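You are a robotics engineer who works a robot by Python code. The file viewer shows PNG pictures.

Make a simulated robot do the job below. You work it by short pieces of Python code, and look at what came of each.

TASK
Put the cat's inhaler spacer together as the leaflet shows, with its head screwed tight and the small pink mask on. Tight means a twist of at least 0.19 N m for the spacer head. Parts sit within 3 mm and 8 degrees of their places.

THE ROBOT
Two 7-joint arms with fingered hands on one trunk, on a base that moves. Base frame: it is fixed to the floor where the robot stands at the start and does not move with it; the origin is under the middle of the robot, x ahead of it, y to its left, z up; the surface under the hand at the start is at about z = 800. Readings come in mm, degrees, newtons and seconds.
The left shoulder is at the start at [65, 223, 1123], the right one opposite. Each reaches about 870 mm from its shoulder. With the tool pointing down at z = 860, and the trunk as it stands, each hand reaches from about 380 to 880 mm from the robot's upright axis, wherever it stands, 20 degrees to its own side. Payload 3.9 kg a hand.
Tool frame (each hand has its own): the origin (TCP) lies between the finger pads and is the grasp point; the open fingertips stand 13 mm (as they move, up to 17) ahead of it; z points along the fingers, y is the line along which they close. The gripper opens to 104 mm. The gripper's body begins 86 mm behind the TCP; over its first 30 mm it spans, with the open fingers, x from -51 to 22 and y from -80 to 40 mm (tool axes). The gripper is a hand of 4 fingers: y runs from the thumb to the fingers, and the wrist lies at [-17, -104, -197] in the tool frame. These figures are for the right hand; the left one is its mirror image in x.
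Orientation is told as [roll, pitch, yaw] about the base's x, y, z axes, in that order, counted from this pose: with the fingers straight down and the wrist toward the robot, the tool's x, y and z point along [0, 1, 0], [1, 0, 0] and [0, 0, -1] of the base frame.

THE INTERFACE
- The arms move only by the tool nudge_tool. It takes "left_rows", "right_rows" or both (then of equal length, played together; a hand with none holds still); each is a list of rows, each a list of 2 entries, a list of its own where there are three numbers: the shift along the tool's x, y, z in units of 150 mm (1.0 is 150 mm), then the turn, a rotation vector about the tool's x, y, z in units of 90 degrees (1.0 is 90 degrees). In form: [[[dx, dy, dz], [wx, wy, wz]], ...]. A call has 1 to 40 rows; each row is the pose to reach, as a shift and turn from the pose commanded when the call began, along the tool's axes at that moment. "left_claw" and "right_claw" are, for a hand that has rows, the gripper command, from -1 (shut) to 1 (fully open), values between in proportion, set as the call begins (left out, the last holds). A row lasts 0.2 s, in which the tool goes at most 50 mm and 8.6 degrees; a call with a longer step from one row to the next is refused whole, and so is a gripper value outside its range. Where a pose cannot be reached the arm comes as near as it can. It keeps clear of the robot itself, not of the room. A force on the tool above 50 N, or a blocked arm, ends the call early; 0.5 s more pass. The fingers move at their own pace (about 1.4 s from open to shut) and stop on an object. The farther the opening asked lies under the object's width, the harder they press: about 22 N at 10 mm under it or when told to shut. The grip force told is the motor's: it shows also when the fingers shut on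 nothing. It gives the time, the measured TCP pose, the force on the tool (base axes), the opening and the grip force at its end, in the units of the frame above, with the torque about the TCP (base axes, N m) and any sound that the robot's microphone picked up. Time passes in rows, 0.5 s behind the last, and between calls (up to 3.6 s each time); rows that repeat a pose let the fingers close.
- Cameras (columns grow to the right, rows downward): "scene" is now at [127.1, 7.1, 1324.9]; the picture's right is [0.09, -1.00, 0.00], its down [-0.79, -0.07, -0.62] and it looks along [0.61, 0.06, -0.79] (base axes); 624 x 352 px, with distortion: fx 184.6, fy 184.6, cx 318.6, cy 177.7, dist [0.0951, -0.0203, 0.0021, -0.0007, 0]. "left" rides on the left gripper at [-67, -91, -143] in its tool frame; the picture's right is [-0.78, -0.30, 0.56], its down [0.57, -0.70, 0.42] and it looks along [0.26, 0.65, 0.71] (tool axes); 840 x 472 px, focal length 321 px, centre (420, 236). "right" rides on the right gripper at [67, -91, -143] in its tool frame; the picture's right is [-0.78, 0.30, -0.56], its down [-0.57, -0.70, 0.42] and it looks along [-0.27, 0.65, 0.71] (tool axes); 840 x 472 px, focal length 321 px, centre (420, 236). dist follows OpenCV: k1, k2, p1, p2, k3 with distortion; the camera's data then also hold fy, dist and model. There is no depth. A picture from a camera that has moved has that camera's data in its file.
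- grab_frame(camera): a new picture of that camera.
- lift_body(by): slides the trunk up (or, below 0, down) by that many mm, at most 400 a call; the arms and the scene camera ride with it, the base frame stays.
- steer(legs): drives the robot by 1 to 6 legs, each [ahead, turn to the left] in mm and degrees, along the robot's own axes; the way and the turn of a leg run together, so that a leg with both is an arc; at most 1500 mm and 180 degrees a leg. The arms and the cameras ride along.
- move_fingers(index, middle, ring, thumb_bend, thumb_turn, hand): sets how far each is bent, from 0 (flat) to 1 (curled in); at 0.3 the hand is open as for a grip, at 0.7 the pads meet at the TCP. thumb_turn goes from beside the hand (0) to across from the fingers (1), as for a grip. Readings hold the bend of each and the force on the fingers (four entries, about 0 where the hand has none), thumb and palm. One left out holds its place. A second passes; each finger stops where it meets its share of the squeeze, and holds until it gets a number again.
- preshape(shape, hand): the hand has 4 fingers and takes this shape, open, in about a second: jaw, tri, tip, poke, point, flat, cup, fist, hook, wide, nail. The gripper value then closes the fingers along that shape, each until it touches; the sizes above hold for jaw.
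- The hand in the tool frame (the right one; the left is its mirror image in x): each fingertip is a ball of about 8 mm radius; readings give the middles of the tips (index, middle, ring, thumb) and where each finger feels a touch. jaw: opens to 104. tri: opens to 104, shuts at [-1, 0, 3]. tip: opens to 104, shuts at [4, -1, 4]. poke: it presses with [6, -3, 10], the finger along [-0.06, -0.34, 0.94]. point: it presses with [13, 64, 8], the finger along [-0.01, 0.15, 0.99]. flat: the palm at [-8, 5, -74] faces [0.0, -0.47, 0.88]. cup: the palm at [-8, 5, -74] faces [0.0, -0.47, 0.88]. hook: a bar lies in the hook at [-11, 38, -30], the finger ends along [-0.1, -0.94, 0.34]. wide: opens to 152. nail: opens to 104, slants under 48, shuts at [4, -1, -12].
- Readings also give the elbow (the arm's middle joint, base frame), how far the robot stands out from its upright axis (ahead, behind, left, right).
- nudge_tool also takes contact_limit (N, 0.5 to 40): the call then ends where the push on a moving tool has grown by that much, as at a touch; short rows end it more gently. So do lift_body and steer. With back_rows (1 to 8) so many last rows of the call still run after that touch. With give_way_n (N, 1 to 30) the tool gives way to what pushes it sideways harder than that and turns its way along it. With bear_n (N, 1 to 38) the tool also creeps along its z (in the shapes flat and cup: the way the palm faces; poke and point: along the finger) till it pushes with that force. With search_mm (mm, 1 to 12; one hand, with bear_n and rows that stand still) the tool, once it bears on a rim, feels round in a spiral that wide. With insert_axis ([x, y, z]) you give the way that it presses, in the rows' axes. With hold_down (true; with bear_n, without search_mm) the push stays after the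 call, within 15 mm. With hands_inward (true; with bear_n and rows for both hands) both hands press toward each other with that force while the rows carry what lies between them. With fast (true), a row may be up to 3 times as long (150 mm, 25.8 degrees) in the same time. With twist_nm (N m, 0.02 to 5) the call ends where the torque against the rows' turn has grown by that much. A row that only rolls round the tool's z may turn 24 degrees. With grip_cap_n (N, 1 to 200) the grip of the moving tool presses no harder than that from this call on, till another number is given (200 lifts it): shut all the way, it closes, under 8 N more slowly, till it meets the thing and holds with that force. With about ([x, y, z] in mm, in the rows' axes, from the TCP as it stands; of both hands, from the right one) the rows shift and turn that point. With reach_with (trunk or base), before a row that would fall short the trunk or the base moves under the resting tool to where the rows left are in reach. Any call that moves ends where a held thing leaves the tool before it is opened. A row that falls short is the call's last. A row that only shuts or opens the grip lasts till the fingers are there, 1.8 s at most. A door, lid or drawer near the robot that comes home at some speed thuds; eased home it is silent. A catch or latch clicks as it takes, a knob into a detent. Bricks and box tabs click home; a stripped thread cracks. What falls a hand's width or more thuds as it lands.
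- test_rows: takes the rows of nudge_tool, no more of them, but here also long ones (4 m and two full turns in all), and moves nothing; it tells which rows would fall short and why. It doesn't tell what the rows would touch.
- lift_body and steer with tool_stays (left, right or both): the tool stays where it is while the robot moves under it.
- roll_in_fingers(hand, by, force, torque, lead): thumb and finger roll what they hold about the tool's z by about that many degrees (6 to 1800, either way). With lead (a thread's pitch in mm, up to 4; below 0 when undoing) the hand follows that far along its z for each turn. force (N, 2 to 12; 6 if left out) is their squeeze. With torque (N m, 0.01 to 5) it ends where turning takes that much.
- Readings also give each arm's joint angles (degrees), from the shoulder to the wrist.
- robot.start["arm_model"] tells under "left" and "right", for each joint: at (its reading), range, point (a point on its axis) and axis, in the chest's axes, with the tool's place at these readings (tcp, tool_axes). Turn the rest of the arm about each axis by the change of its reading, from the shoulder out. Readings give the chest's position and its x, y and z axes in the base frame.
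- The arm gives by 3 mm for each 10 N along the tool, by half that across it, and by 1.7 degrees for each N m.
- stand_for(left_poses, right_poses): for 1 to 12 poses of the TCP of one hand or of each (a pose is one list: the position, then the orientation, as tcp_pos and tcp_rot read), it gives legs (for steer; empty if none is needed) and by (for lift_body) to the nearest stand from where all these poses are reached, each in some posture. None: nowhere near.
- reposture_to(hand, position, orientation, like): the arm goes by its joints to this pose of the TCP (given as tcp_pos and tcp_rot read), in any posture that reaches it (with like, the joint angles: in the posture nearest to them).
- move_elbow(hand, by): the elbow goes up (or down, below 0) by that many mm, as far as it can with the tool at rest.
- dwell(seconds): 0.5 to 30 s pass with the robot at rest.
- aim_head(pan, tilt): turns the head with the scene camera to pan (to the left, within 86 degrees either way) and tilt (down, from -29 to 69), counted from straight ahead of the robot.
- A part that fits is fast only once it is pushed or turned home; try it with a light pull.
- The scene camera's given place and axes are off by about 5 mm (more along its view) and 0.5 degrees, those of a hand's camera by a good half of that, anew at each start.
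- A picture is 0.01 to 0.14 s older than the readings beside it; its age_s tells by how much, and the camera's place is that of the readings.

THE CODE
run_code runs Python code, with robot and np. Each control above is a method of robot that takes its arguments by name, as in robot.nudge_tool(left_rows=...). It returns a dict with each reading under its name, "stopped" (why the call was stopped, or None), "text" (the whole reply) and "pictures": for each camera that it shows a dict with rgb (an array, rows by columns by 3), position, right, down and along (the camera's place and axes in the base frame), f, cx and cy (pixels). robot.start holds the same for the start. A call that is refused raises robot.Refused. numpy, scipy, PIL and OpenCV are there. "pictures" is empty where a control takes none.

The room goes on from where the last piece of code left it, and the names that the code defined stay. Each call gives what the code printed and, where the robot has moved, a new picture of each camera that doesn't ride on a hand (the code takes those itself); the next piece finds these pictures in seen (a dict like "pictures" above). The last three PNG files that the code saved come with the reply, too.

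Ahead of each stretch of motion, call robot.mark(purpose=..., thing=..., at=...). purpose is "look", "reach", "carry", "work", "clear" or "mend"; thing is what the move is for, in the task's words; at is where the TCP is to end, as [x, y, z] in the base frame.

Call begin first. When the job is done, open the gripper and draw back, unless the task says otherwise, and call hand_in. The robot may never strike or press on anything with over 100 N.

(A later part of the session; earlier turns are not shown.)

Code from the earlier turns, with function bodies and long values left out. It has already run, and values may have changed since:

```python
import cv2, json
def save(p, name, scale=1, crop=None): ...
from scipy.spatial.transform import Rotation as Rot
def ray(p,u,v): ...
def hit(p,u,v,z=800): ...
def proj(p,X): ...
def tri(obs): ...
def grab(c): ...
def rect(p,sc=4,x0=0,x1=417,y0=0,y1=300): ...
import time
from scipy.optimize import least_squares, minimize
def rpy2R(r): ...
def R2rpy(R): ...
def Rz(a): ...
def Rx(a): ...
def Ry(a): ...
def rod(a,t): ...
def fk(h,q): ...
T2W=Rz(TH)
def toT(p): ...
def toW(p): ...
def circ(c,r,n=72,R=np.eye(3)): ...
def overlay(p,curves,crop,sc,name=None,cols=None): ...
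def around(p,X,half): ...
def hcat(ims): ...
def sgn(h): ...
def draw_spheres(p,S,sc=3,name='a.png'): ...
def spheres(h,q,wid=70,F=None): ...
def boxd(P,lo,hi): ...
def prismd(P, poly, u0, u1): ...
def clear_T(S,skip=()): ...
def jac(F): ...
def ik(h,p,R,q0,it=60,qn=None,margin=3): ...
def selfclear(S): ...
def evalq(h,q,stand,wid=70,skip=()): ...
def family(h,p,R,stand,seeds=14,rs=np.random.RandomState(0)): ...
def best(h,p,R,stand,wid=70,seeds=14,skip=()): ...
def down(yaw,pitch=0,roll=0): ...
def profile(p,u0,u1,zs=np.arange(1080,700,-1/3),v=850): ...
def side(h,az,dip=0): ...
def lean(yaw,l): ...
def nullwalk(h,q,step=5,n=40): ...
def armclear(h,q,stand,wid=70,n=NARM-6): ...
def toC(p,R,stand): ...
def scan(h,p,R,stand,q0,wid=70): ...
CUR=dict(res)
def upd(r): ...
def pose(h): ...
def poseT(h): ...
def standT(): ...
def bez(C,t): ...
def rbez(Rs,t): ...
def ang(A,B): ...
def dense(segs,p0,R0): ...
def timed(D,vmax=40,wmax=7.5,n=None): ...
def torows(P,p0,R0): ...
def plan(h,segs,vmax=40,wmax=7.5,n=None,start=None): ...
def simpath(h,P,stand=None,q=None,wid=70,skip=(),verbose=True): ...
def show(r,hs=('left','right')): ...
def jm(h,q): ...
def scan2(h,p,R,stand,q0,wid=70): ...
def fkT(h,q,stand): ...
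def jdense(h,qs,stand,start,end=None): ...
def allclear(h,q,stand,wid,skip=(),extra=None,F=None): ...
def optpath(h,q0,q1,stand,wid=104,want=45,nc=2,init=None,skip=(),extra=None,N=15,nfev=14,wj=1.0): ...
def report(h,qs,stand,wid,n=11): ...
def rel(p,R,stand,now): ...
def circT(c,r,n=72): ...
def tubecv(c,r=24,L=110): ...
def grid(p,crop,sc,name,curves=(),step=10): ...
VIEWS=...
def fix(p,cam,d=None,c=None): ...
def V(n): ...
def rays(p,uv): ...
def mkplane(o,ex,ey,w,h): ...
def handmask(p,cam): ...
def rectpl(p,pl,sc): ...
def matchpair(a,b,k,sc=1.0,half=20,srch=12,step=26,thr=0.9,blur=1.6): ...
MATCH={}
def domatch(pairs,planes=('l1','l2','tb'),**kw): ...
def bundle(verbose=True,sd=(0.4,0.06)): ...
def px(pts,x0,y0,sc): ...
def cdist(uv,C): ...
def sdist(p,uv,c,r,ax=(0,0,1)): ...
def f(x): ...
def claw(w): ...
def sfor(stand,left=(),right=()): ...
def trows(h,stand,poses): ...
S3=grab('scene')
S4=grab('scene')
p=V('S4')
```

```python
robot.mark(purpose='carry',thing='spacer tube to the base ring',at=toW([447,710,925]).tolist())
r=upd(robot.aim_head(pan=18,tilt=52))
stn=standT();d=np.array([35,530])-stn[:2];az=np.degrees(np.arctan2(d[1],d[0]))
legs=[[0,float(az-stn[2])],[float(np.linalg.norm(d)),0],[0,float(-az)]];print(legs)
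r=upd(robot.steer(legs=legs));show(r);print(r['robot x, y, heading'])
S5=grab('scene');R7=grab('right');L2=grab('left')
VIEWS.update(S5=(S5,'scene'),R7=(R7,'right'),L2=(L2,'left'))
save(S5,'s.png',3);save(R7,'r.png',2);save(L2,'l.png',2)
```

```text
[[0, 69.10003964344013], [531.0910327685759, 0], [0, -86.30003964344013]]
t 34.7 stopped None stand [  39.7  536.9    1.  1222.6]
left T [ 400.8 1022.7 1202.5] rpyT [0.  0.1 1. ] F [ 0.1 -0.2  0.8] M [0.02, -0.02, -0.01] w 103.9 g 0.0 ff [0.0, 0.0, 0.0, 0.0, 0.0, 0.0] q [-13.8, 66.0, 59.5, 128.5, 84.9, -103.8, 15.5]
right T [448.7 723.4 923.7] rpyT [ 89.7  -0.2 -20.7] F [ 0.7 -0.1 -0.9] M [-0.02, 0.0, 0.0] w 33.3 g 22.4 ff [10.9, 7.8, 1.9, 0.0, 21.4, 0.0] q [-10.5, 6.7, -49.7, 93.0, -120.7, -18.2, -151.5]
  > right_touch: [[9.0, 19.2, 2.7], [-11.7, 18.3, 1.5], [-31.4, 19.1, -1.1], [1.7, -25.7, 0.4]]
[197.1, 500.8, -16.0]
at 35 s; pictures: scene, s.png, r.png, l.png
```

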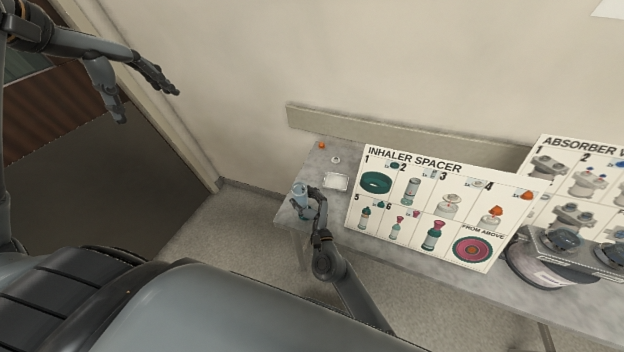

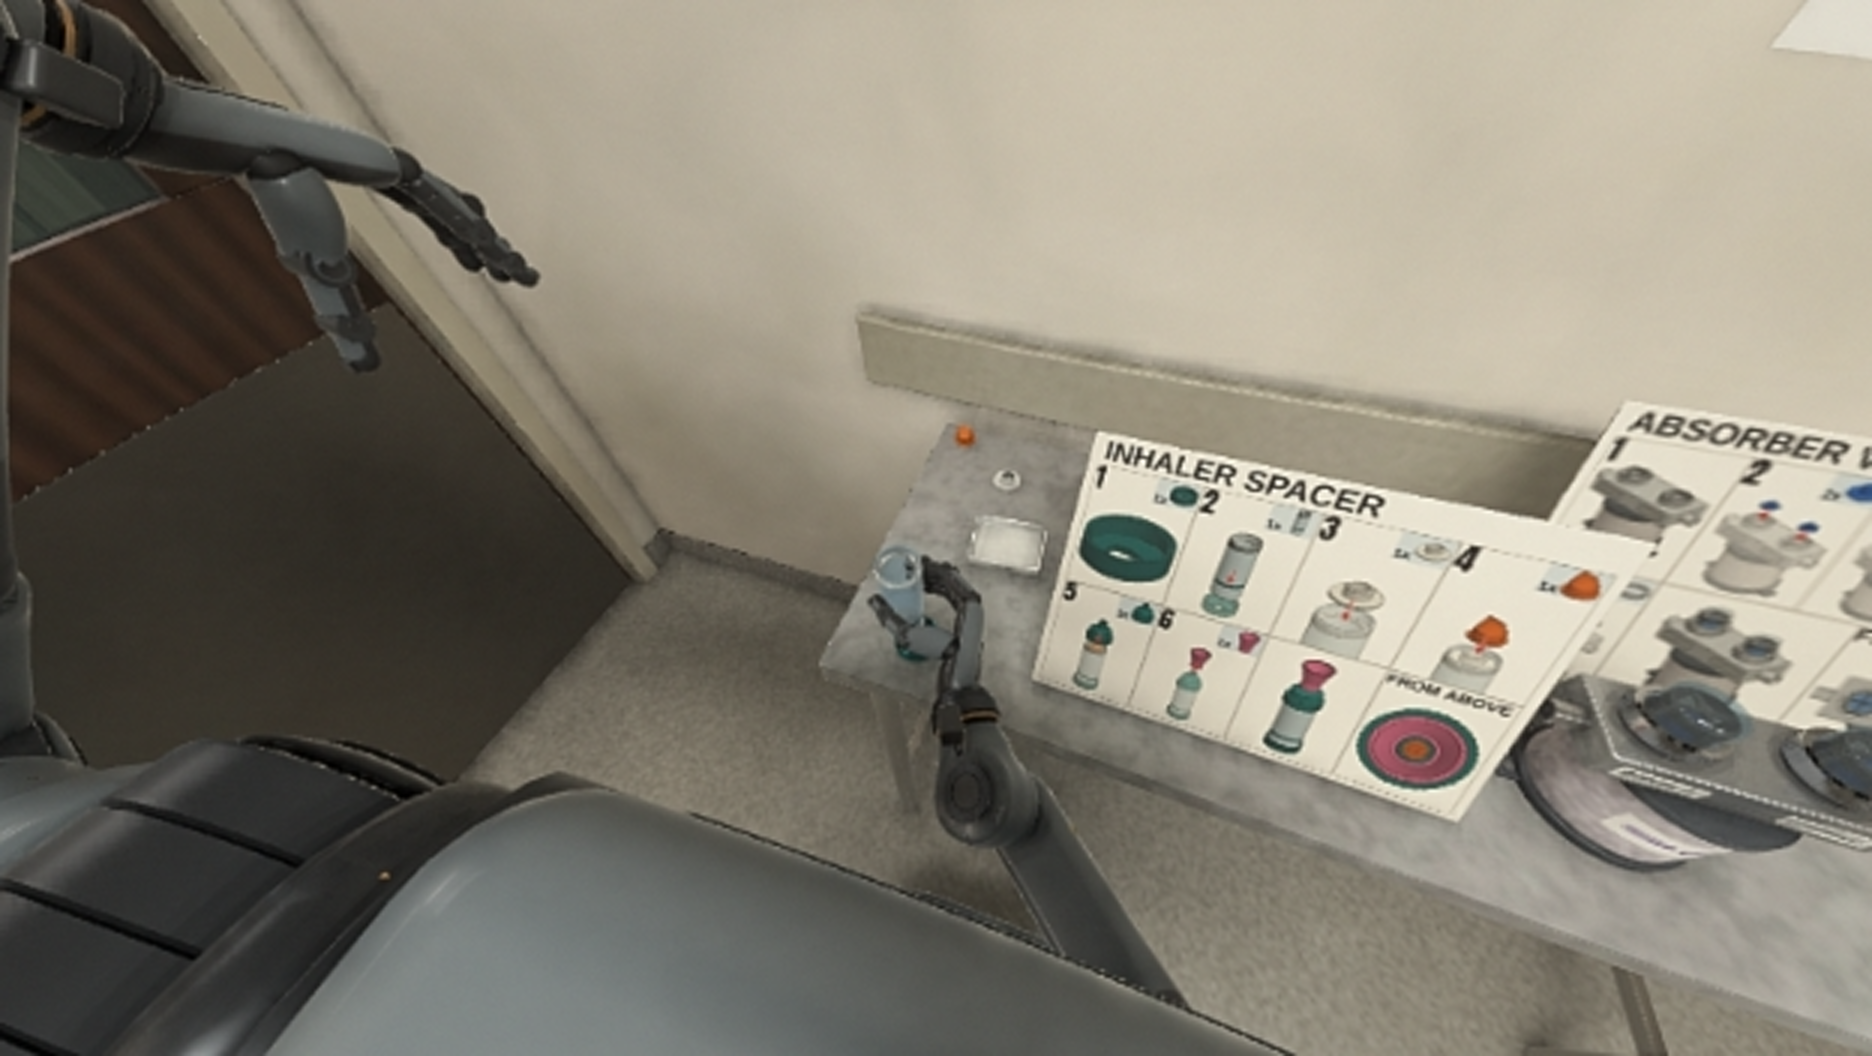

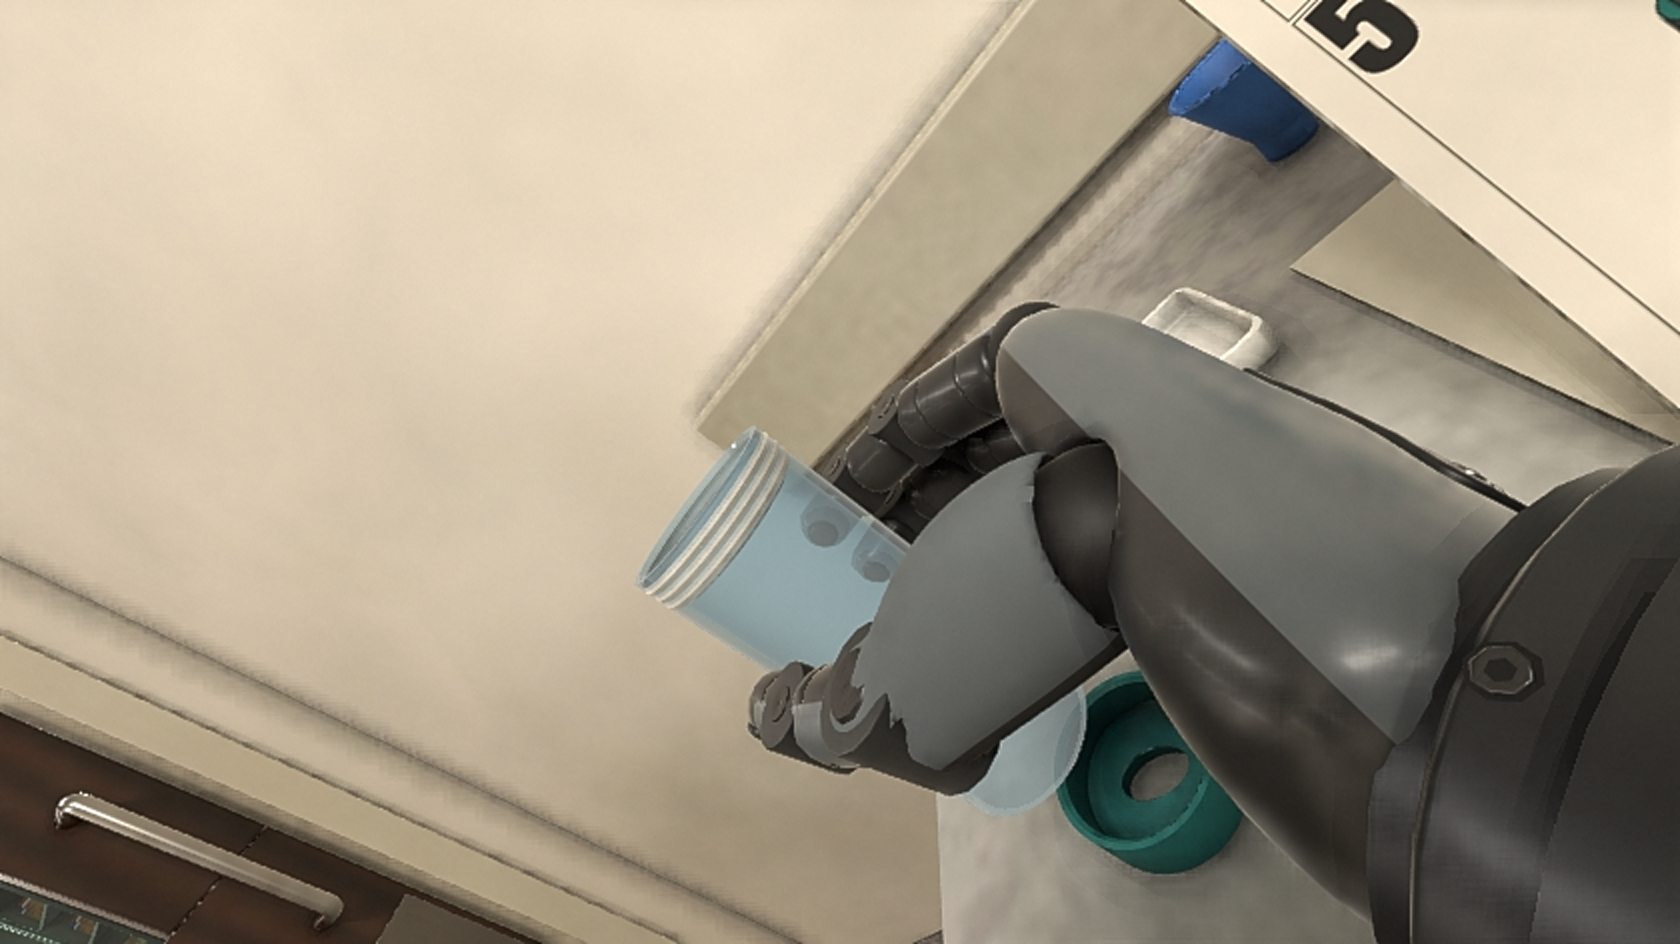

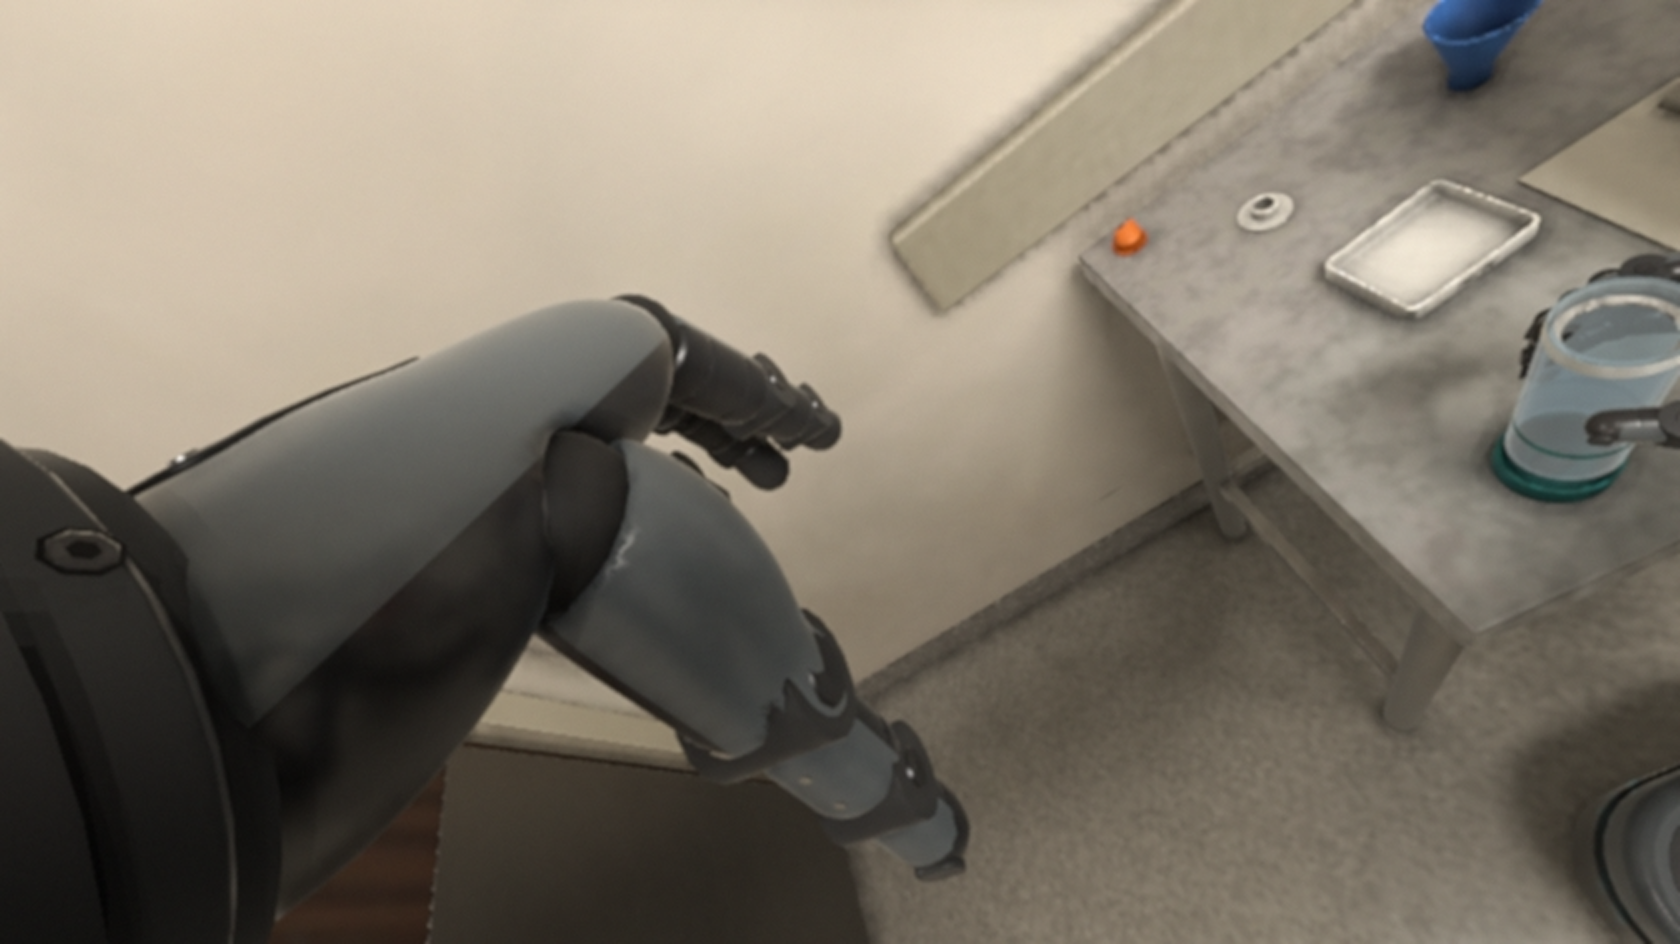

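```python
t0=time.time()
for k in list(MATCH):
    if k[0][0]=='S' and k[1][0]=='S' and k[:2]!=('S0','S1'): MATCH.pop(k)
domatch([('R6','S3'),('R6','R1'),('R6','R0'),('S5','R1'),('S5','L1'),('S3','R1'),('S4','R1'),('R3','R2'),('R3','S2')],planes=('l1','l2'),srch=10)
domatch([('L2','L1'),('L2','L0'),('L2','S5'),('R7','L1'),('S5','L1')],planes=('tb',),srch=10,step=16,half=16)
print({k:len(v) for k,v in MATCH.items() if k[0] in('R6','S5','S3','S4','R3','L2','R7')})
bundle();print(time.time()-t0)
_=grid(V('R7'),(305,200,475,350),8,'a.png')
_=grid(V('R7'),(470,320,640,450),9,'b.png')
_=grid(V('L2'),(735,125,840,260),9,'c.png')
```

```text
{('R6', 'S3', 'l1'): 38, ('R6', 'R1', 'l1'): 43, ('R6', 'R0', 'l1'): 19, ('S5', 'R1', 'l1'): 99, ('S5', 'L1', 'l1'): 99, ('S3', 'R1', 'l1'): 95, ('S3', 'R1', 'l2'): 25, ('S4', 'R1', 'l1'): 40, ('R3', 'R2', 'l2'): 75, ('R3', 'S2', 'l2'): 73, ('L2', 'L1', 'tb'): 112, ('L2', 'L0', 'tb'): 75, ('L2', 'S5', 'tb'): 90, ('S5', 'L1', 'tb'): 125}
{('R0', 'R1', 'l1'): (64, 0.06), ('R0', 'R1', 'l2'): (4, 0.09), ('R0', 'S0', 'l1'): (52, 0.06), ('R0', 'S0', 'l2'): (10, 0.07), ('R1', 'S1', 'l1'): (78, 0.08), ('R1', 'S1', 'l2'): (42, 0.05), ('R1', 'S1', 'tb'): (29, 0.11), ('R1', 'S2', 'l1'): (106, 0.08), ('R1', 'S2', 'l2'): (51, 0.06), ('R1', 'S2', 'tb'): (32, 0.1), ('R2', 'S0', 'l2'): (94, 0.06), ('R2', 'S2', 'l2'): (103, 0.06), ('R2', 'R1', 'l2'): (43, 0.06), ('L0', 'L1', 'l1'): (48, 0.09), ('L0', 'L1', 'tb'): (58, 0.1), ('L0', 'S0', 'l1'): (48, 0.08), ('L0', 'S0', 'tb'): (24, 0.11), ('L1', 'S1', 'l1'): (102, 0.1), ('L1', 'S1', 'tb'): (55, 0.13), ('L1', 'R1', 'l1'): (111, 0.1), ('L1', 'R1', 'tb'): (35, 0.26), ('L0', 'R1', 'l1'): (48, 0.11), ('L0', 'R1', 'tb'): (19, 0.29), ('L1', 'R0', 'l1'): (61, 0.19), ('S0', 'S1', 'l1'): (84, 0.09), ('S0', 'S1', 'l2'):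 (105, 0.06), ('S0', 'S1', 'tb'): (126, 0.1), ('R0', 'R1', 'tb'): (9, 0.26), ('R0', 'S0', 'tb'): (9, 0.11), ('R2', 'S0', 'tb'): (5, 0.04), ('R2', 'S2', 'tb'): (6, 0.12), ('L1', 'R0', 'tb'): (7, 0.32), ('R6', 'S3', 'l1'): (38, 0.06), ('R6', 'R1', 'l1'): (43, 0.05), ('R6', 'R0', 'l1'): (19, 0.09), ('S5', 'R1', 'l1'): (99, 0.05), ('S5', 'L1', 'l1'): (99, 0.08), ('S3', 'R1', 'l1'): (95, 0.08), ('S3', 'R1', 'l2'): (25, 0.08), ('S4', 'R1', 'l1'): (40, 0.05), ('R3', 'R2', 'l2'): (75, 0.08), ('R3', 'S2', 'l2'): (73, 0.05), ('L2', 'L1', 'tb'): (112, 0.15), ('L2', 'L0', 'tb'): (75, 0.18), ('L2', 'S5', 'tb'): (90, 0.1), ('S5', 'L1', 'tb'): (125, 0.15)}
scene [-2.12, 3.29, -8.12, 0.32, 0.43, 0.38] +- [0.65, 0.88, 0.78, 0.07, 0.06, 0.06]
left [0.58, 3.48, 4.27, -0.03, 0.3, 0.13] +- [0.62, 0.79, 0.85, 0.05, 0.06, 0.06]
right [1.11, 1.63, 2.23, -0.11, -0.07, 0.08] +- [0.5, 0.5, 0.77, 0.04, 0.05, 0.04]
table z 800.9023318513987 +- 0.5302166641751208
{'L0': [-0.31, 0.05, 0.64, -0.0, -0.0, 0.03], 'L1': [0.3, 0.05, -0.5, -0.01, -0.0, -0.02], 'L2': [0.03, -0.01, -0.1, 0.01, 0.02, 0.0], 'R0': [-0.4, 0.42, -0.35, -0.06, -0.07, -0.0], 'R1': [0.37, -0.24, 0.05, 0.06, 0.04, 0.02], 'R2': [-0.45, -0.2, 0.23, 0.01, -0.05, -0.07], 'R3': [0.14, 0.13, -0.06, -0.01, -0.0, 0.04], 'R6': [0.37, -0.07, 0.14, 0.0, 0.07, 0.02], 'S0': [-0.19, 0.02, -0.42, 0.01, 0.02, 0.01], 'S1': [-0.1, 0.06, -0.05, -0.01, 0.02, -0.01], 'S2': [-0.11, 0.06, -0.09, 0.01, 0.02, 0.0], 'S3': [0.14, 0.1, 0.13, 0.02, -0.02, 0.02], 'S4': [-0.03, -0.01, 0.21, 0.01, -0.02, 0.01], 'S5': [0.21, -0.09, 0.11, -0.02, 0.01, -0.0]}
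71.17335820198059
at 35 s; pictures: a.png, b.png, c.png
```

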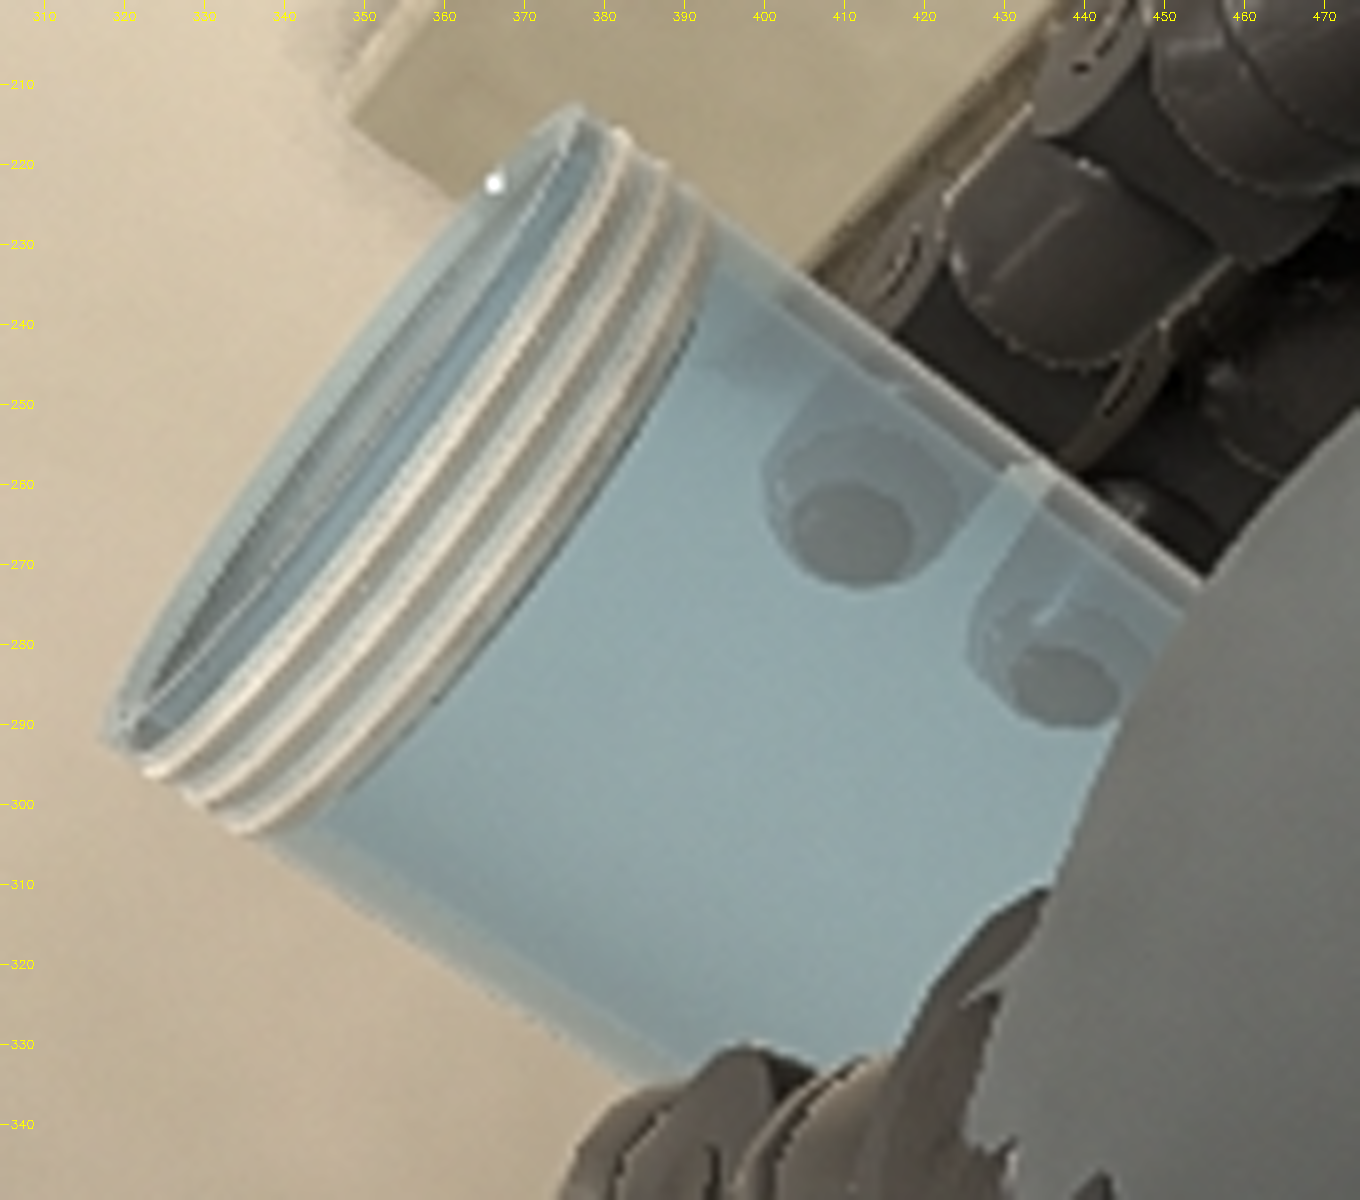

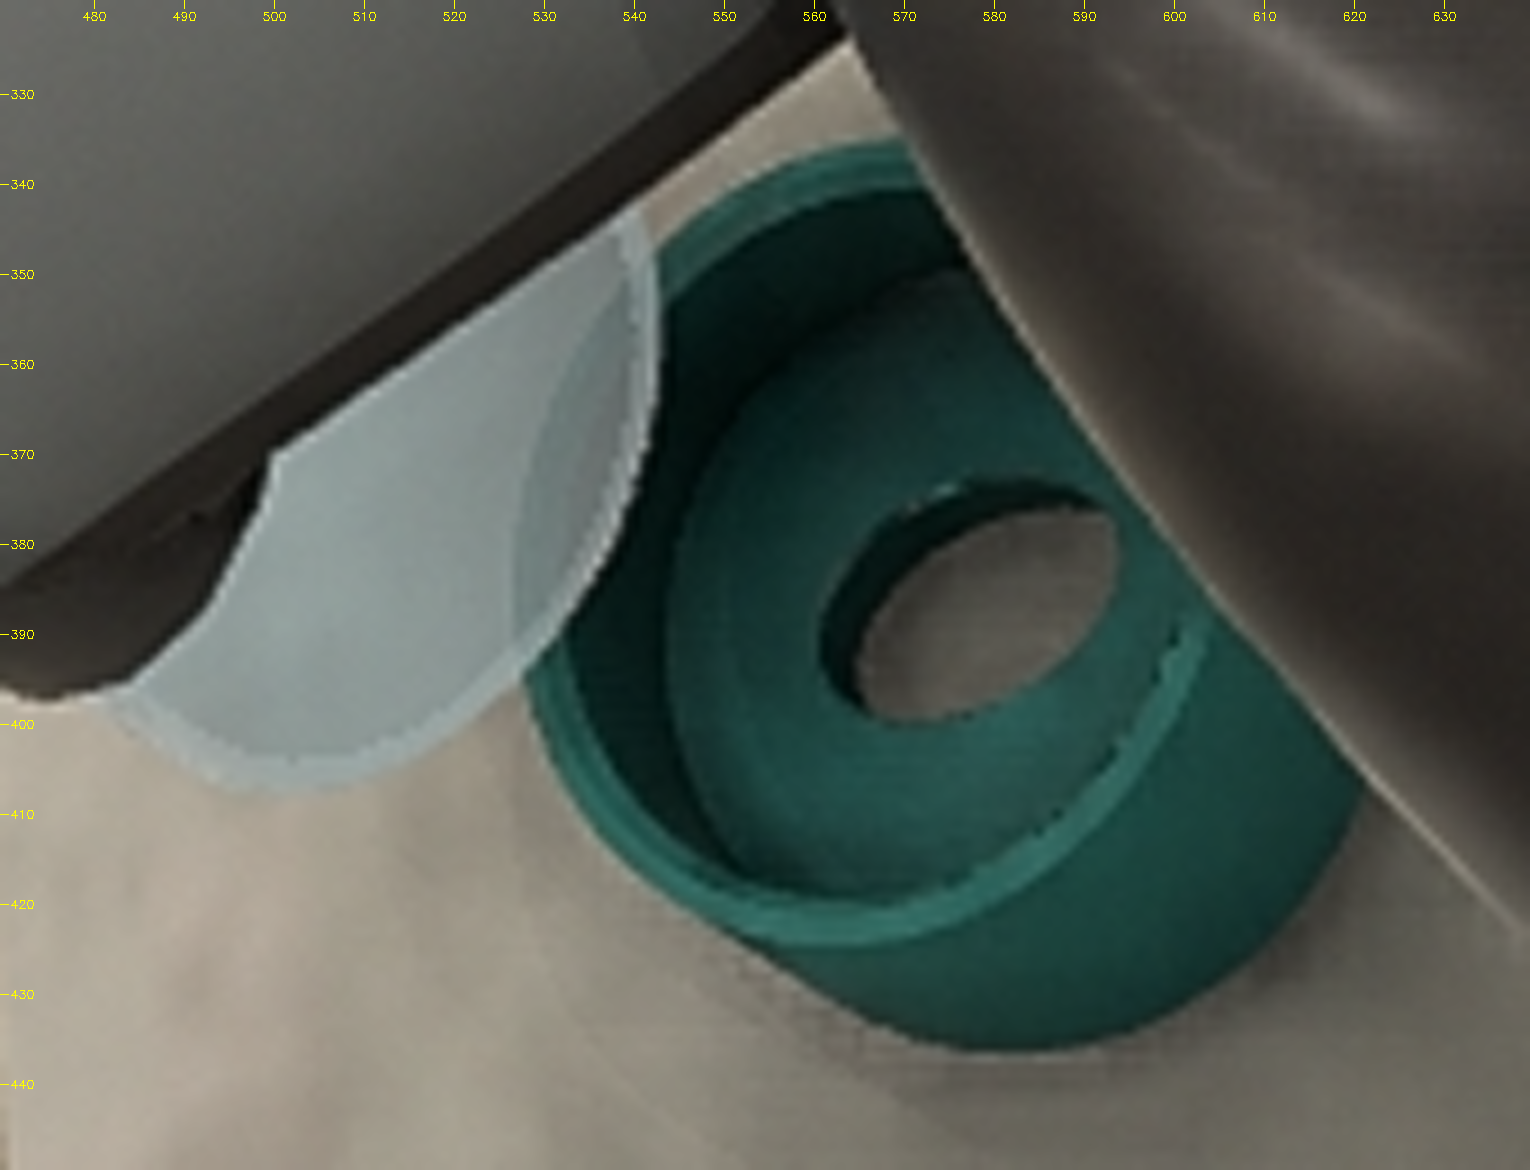

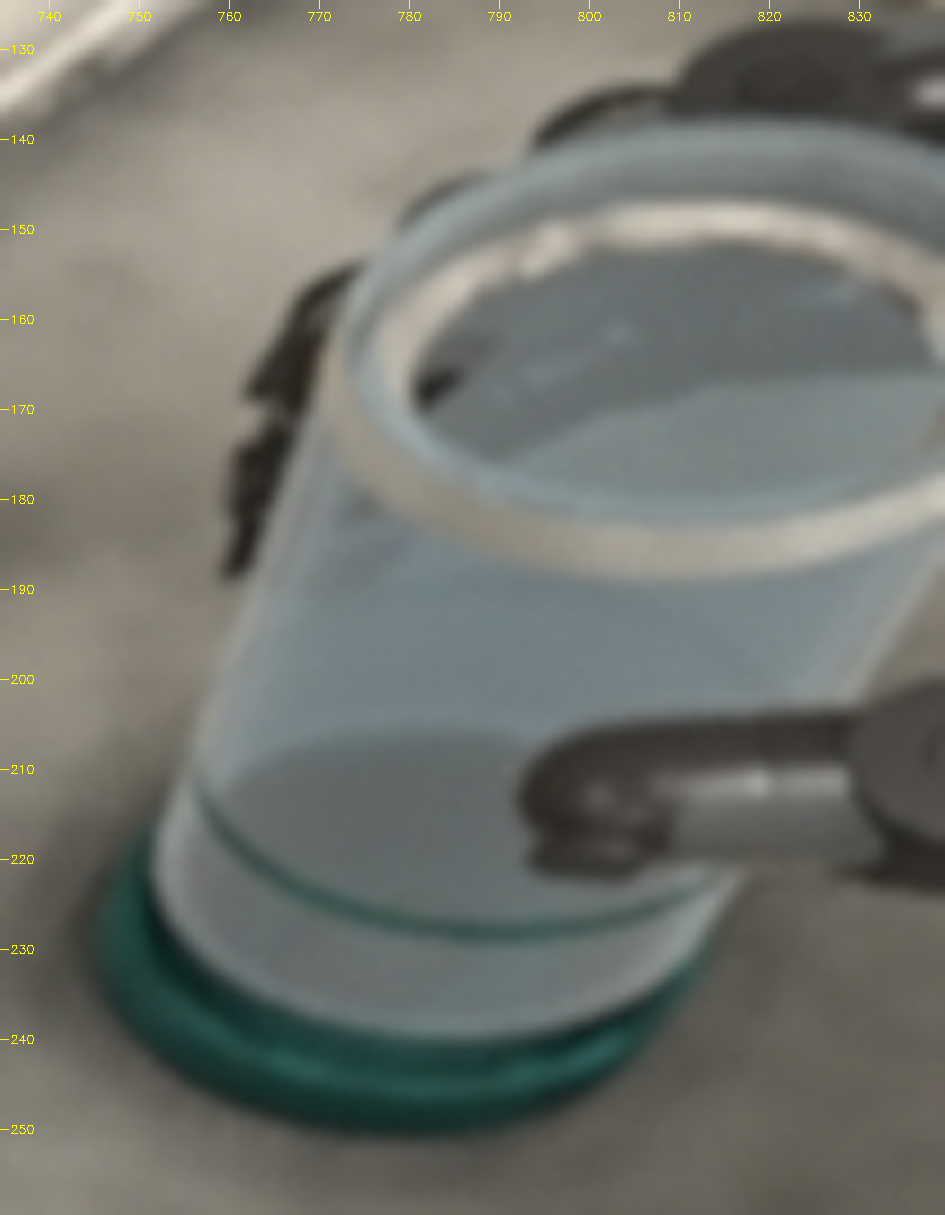

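```python
from scipy.ndimage import map_coordinates
def axR(a,b): return Rot.from_rotvec(np.radians([a,b,0])).as_matrix()
def circA(c,R,h,r,n=180): return circ(np.array(c)+R[:,2]*h,r,n,R)@T2W.T
def snap(p,uv,nrm,w=1.6,sm=0.6):
    img=cv2.GaussianBlur(p['rgb'].astype(np.float32),(0,0),sm);s=np.arange(-w,w+.01,0.1);out=[]
    for a,n in zip(uv,nrm):
        t=np.array([-n[1],n[0]]);g=0
        for k in(-1,0,1):
            A=a+k*t+(s[:,None]+0.4)*n;B=a+k*t+(s[:,None]-0.4)*n
            g=g+np.stack([map_coordinates(img[...,c],A.T[::-1],order=1)-map_coordinates(img[...,c],B.T[::-1],order=1) for c in range(3)],1)
        m=np.linalg.norm(g,axis=1);i=m.argmax()
        if 0<i<len(s)-1:
            ww=np.maximum(m-0.8*m[i],0);out.append(a+n*(ww@s/ww.sum()))
    return np.array(out).reshape(-1,2)
def snapcurve(p,pts,C,w=1.6):
    """densify picked points along projected closed curve C, snap to edges"""
    idx=[int(np.linalg.norm(C-a,axis=1).argmin()) for a in pts];n=len(C);use=[]
    for i,j in zip(idx,idx[1:]):
        d=(j-i+n//2)%n-n//2;use+=[(i+k*np.sign(d))%n for k in range(0,abs(d),2)]
    use=np.array(sorted(set(use)),int);T=C[(use+1)%n]-C[use-1];T/=np.linalg.norm(T,axis=1)[:,None]
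    return snap(p,C[use],T[:,::-1]*[1,-1],w)
def snapline(p,a,b,w=1.6):
    L=np.linalg.norm(b-a);t=(b-a)/L;uv=a+np.arange(0,L,2.5)[:,None]*t
    return snap(p,uv,np.tile([t[1],-t[0]],(len(uv),1)),w)
def fitmodel(x0,feats,prior=None,snapit=True,w=1.6,verbose=True):
    """feats: (view, kind, points, fn, weight); kind 'c': fn(x)->(c,R,h,r); kind 's': fn(x)->(c,R,h,r) silhouette between two points"""
    def res(x,F):
        out=[]
        for p,k,uv,fn,wt in F:
            c,R,h,r=fn(x)
            if len(uv)==0: out.append(np.zeros(0));continue
            e=cdist(uv,proj(p,circA(c,R,h,r))) if k=='c' else sdist(p,uv,toW(np.array(c)+R[:,2]*h),r,T2W@R[:,2])
            out.append(e)
        return out
    def f(x,F): return np.concatenate([e*ft[4]*min(1,np.sqrt(10/max(len(e),1)))/0.3 for e,ft in zip(res(x,F),F)]+([prior(x)] if prior else []))
    s=least_squares(f,x0,args=(feats,),loss='soft_l1');F=feats
    if snapit:
        for it in range(2):
            F=[(p,k,snapcurve(p,uv,proj(p,circA(*fn(s.x))),w) if k=='c' else snapline(p,uv[0],uv[-1],w),fn,wt) for p,k,uv,fn,wt in feats]
            s=least_squares(f,s.x,args=(F,),loss='soft_l1')
    if verbose:
        print('x',np.round(s.x,2).tolist(),'+-',np.round(np.sqrt(np.diag(np.linalg.pinv(s.jac.T@s.jac))),2).tolist())
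        print('  res',[(len(e),round(float(np.mean(e)),2),round(float(np.std(e)),2)) for e in res(s.x,F) if len(e)])
    return s.x
pR=V('R7');pL=V('L2')
A=lambda P:px(P,305,200,8);B=lambda P:px(P,470,320,9);Cc=lambda P:px(P,735,125,9)
tb=lambda h:(lambda x:(x[:3],axR(x[3],x[4]),h*x[6],x[5]))
feats=[(pR,'c',A([(560,107),(460,200),(350,325),(250,465),(160,615),(105,720)]),tb(1),1),
(pR,'s',A([(810,283),(1190,568)]),tb(.7),1),(pR,'s',A([(285,868),(610,1075)]),tb(.7),1),
(pR,'c',B([(650,225),(662,320),(645,470),(590,600),(510,690),(400,768),(280,795),(170,760)]),tb(0),1),
(pL,'c',Cc([(158,890),(220,965),(330,1020),(470,1042),(600,1010),(680,955)]),tb(0),1),
(pL,'c',Cc([(420,212),(520,155),(650,122),(800,118),(920,145)]),tb(1),0.5)]
xt=fitmodel([445,721,853,0,0,23.5,114],feats,prior=lambda x:np.array([(x[5]-23.5)/0.2,(x[6]-114)/0.7]))
I3=np.eye(3)
rg=lambda h,k:(lambda x:([x[0],x[1],x[5]],I3,h*x[4],x[k]))
feats=[(pR,'c',B([(665,240),(770,168),(880,138)]),rg(1,2),1),(pR,'c',B([(525,700),(570,805),(660,890),(760,935),(880,945),(1020,895),(1130,790),(1200,660)]),rg(1,2),1),
(pR,'c',B([(680,290),(790,212),(900,190)]),rg(1,3),1),(pR,'c',B([(568,660),(605,770),(680,850),(740,880)]),rg(1,3),1),
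(pR,'c',B([(900,1030),(1020,1052),(1150,1020),(1280,925),(1355,805)]),rg(0,2),1),
(pL,'c',Cc([(105,965),(170,1050),(290,1120),(420,1138),(540,1112),(620,1070)]),rg(0,2),1)]
xr=fitmodel([447,710,26.7,24,17,800.5],feats,prior=lambda x:np.array([(x[5]-800.7)/0.5]))
cv=[circA(*tb(h)(xt),90) for h in(0,1)]+[circA(*rg(h,k)(xr),90) for h,k in((0,2),(1,2),(1,3))]
_=grid(pR,(305,200,640,450),5,'a.png',cv);_=grid(pL,(735,125,840,260),7,'b.png',cv)
p_,R_=poseT('right');print('tube bottom in tool',R_.T@(xt[:3]-p_),'axis',R_.T@axR(xt[3],xt[4])[:,2]*100)
```

```text
x [441.56, 722.08, 854.23, 0.87, 1.37, 23.91, 114.31] +- [0.16, 0.12, 0.15, 0.16, 0.18, 0.05, 0.15]
  res [(41, 0.03, 0.25), (24, 0.01, 0.1), (15, -0.06, 0.35), (36, -0.13, 0.26), (36, 0.52, 0.38), (23, -0.07, 0.39)]
x [447.56, 710.79, 27.42, 23.49, 16.37, 801.34] +- [0.13, 0.09, 0.06, 0.09, 0.14, 0.2]
  res [(10, 0.19, 0.06), (34, -0.06, 0.29), (13, -0.29, 0.26), (14, 0.29, 0.43), (20, -0.05, 0.13), (36, 0.07, 0.25)]
tube bottom in tool [-69.5  -6.5  -3.5] axis [99.9  3.1 -1.1]
at 35 s; pictures: a.png, b.png
```

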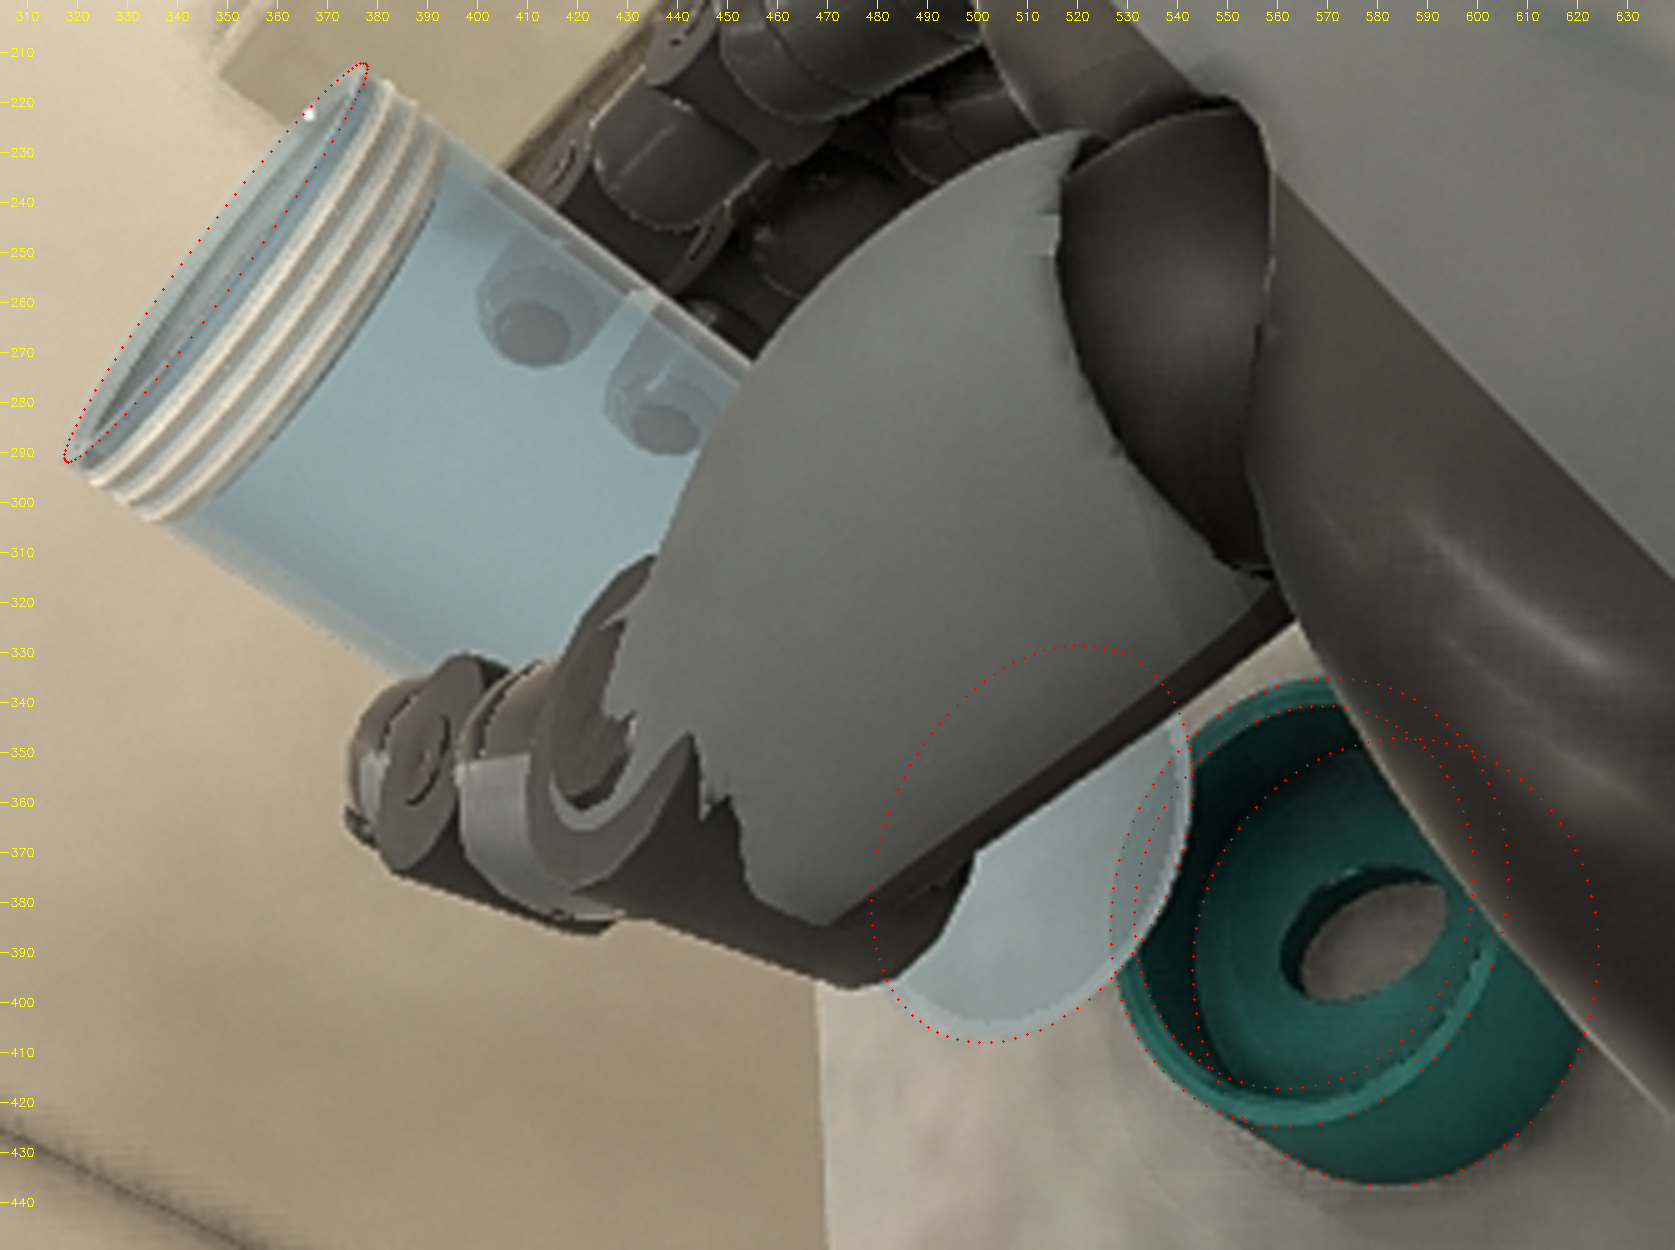

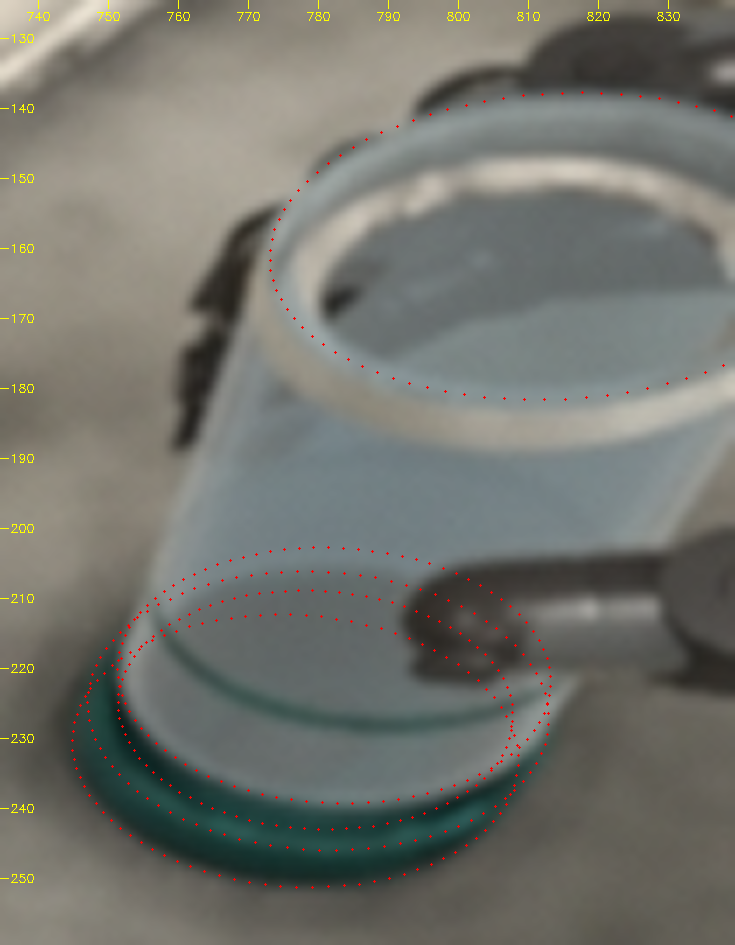

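```python
ring=np.array([xr[0],xr[1],801.0])
def objmove(h,c,Robj,ct,Rt=np.eye(3)):
    """tool pose that takes the held object from (c,Robj) to (ct,Rt)"""
    p,R=poseT(h);dR=Rt@Robj.T
    return np.array(ct)+dR@(p-np.array(c)),dR@R
pt,Rt=objmove('right',xt[:3],axR(xt[3],xt[4]),[ring[0],ring[1],822])
p_,R_=poseT('right')
TUBE_IN=(R_.T@(xt[:3]-p_),R_.T@axR(xt[3],xt[4]))
P,rows=plan('right',[([pt+[0,0,18],pt],[Rt,Rt])],vmax=10)
print(len(rows))
r=upd(robot.nudge_tool(right_rows=rows));show(r,['right']);print(pt,R2rpy(Rt))
R8=grab('right');L3=grab('left');VIEWS.update(R8=(R8,'right'),L3=(L3,'left'))
def held(h,IN):
    p,R=poseT(h);return p+R@IN[0],R@IN[1]
c,Ro=held('right',TUBE_IN);print(c,np.degrees(Ro[:,2]))
cv=[circA(c,Ro,h,23.9,90) for h in(0,114.3)]+[circA(*rg(h,k)(xr),90) for h,k in((0,2),(1,2))]
_=grid(V('R8'),(470,310,600,440),10,'a.png',cv);_=grid(V('L3'),(735,140,840,270),9,'b.png',cv)
```

```text
6
t 36.4 stopped None stand [  39.5  537.     1.1 1222.6]
right T [452. 715. 891.] rpyT [ 89.2  -1.6 -20.7] F [-0.4 -0.3 -0.4] M [0.0, 0.0, 0.01] w 33.3 g 21.8 ff [11.0, 8.0, 2.0, 0.1, 21.5, 0.0] q [-5.8, 10.7, -51.6, 88.3, -122.7, -23.3, -144.5]
  > right_touch: [[9.2, 19.4, 3.2], [-11.0, 17.8, 2.0], [-30.9, 18.7, -1.2], [1.4, -25.5, 1.1]]
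  > right joints allow a turn about the tool's z of: [20.0, -100.0]
[453.1 713.2 891.6] [ 89.4  -1.8 -20.7]
[446.2 712.5 821.4] [ 0.2  0.1 57.3]
at 36 s; pictures: scene, a.png, b.png
```

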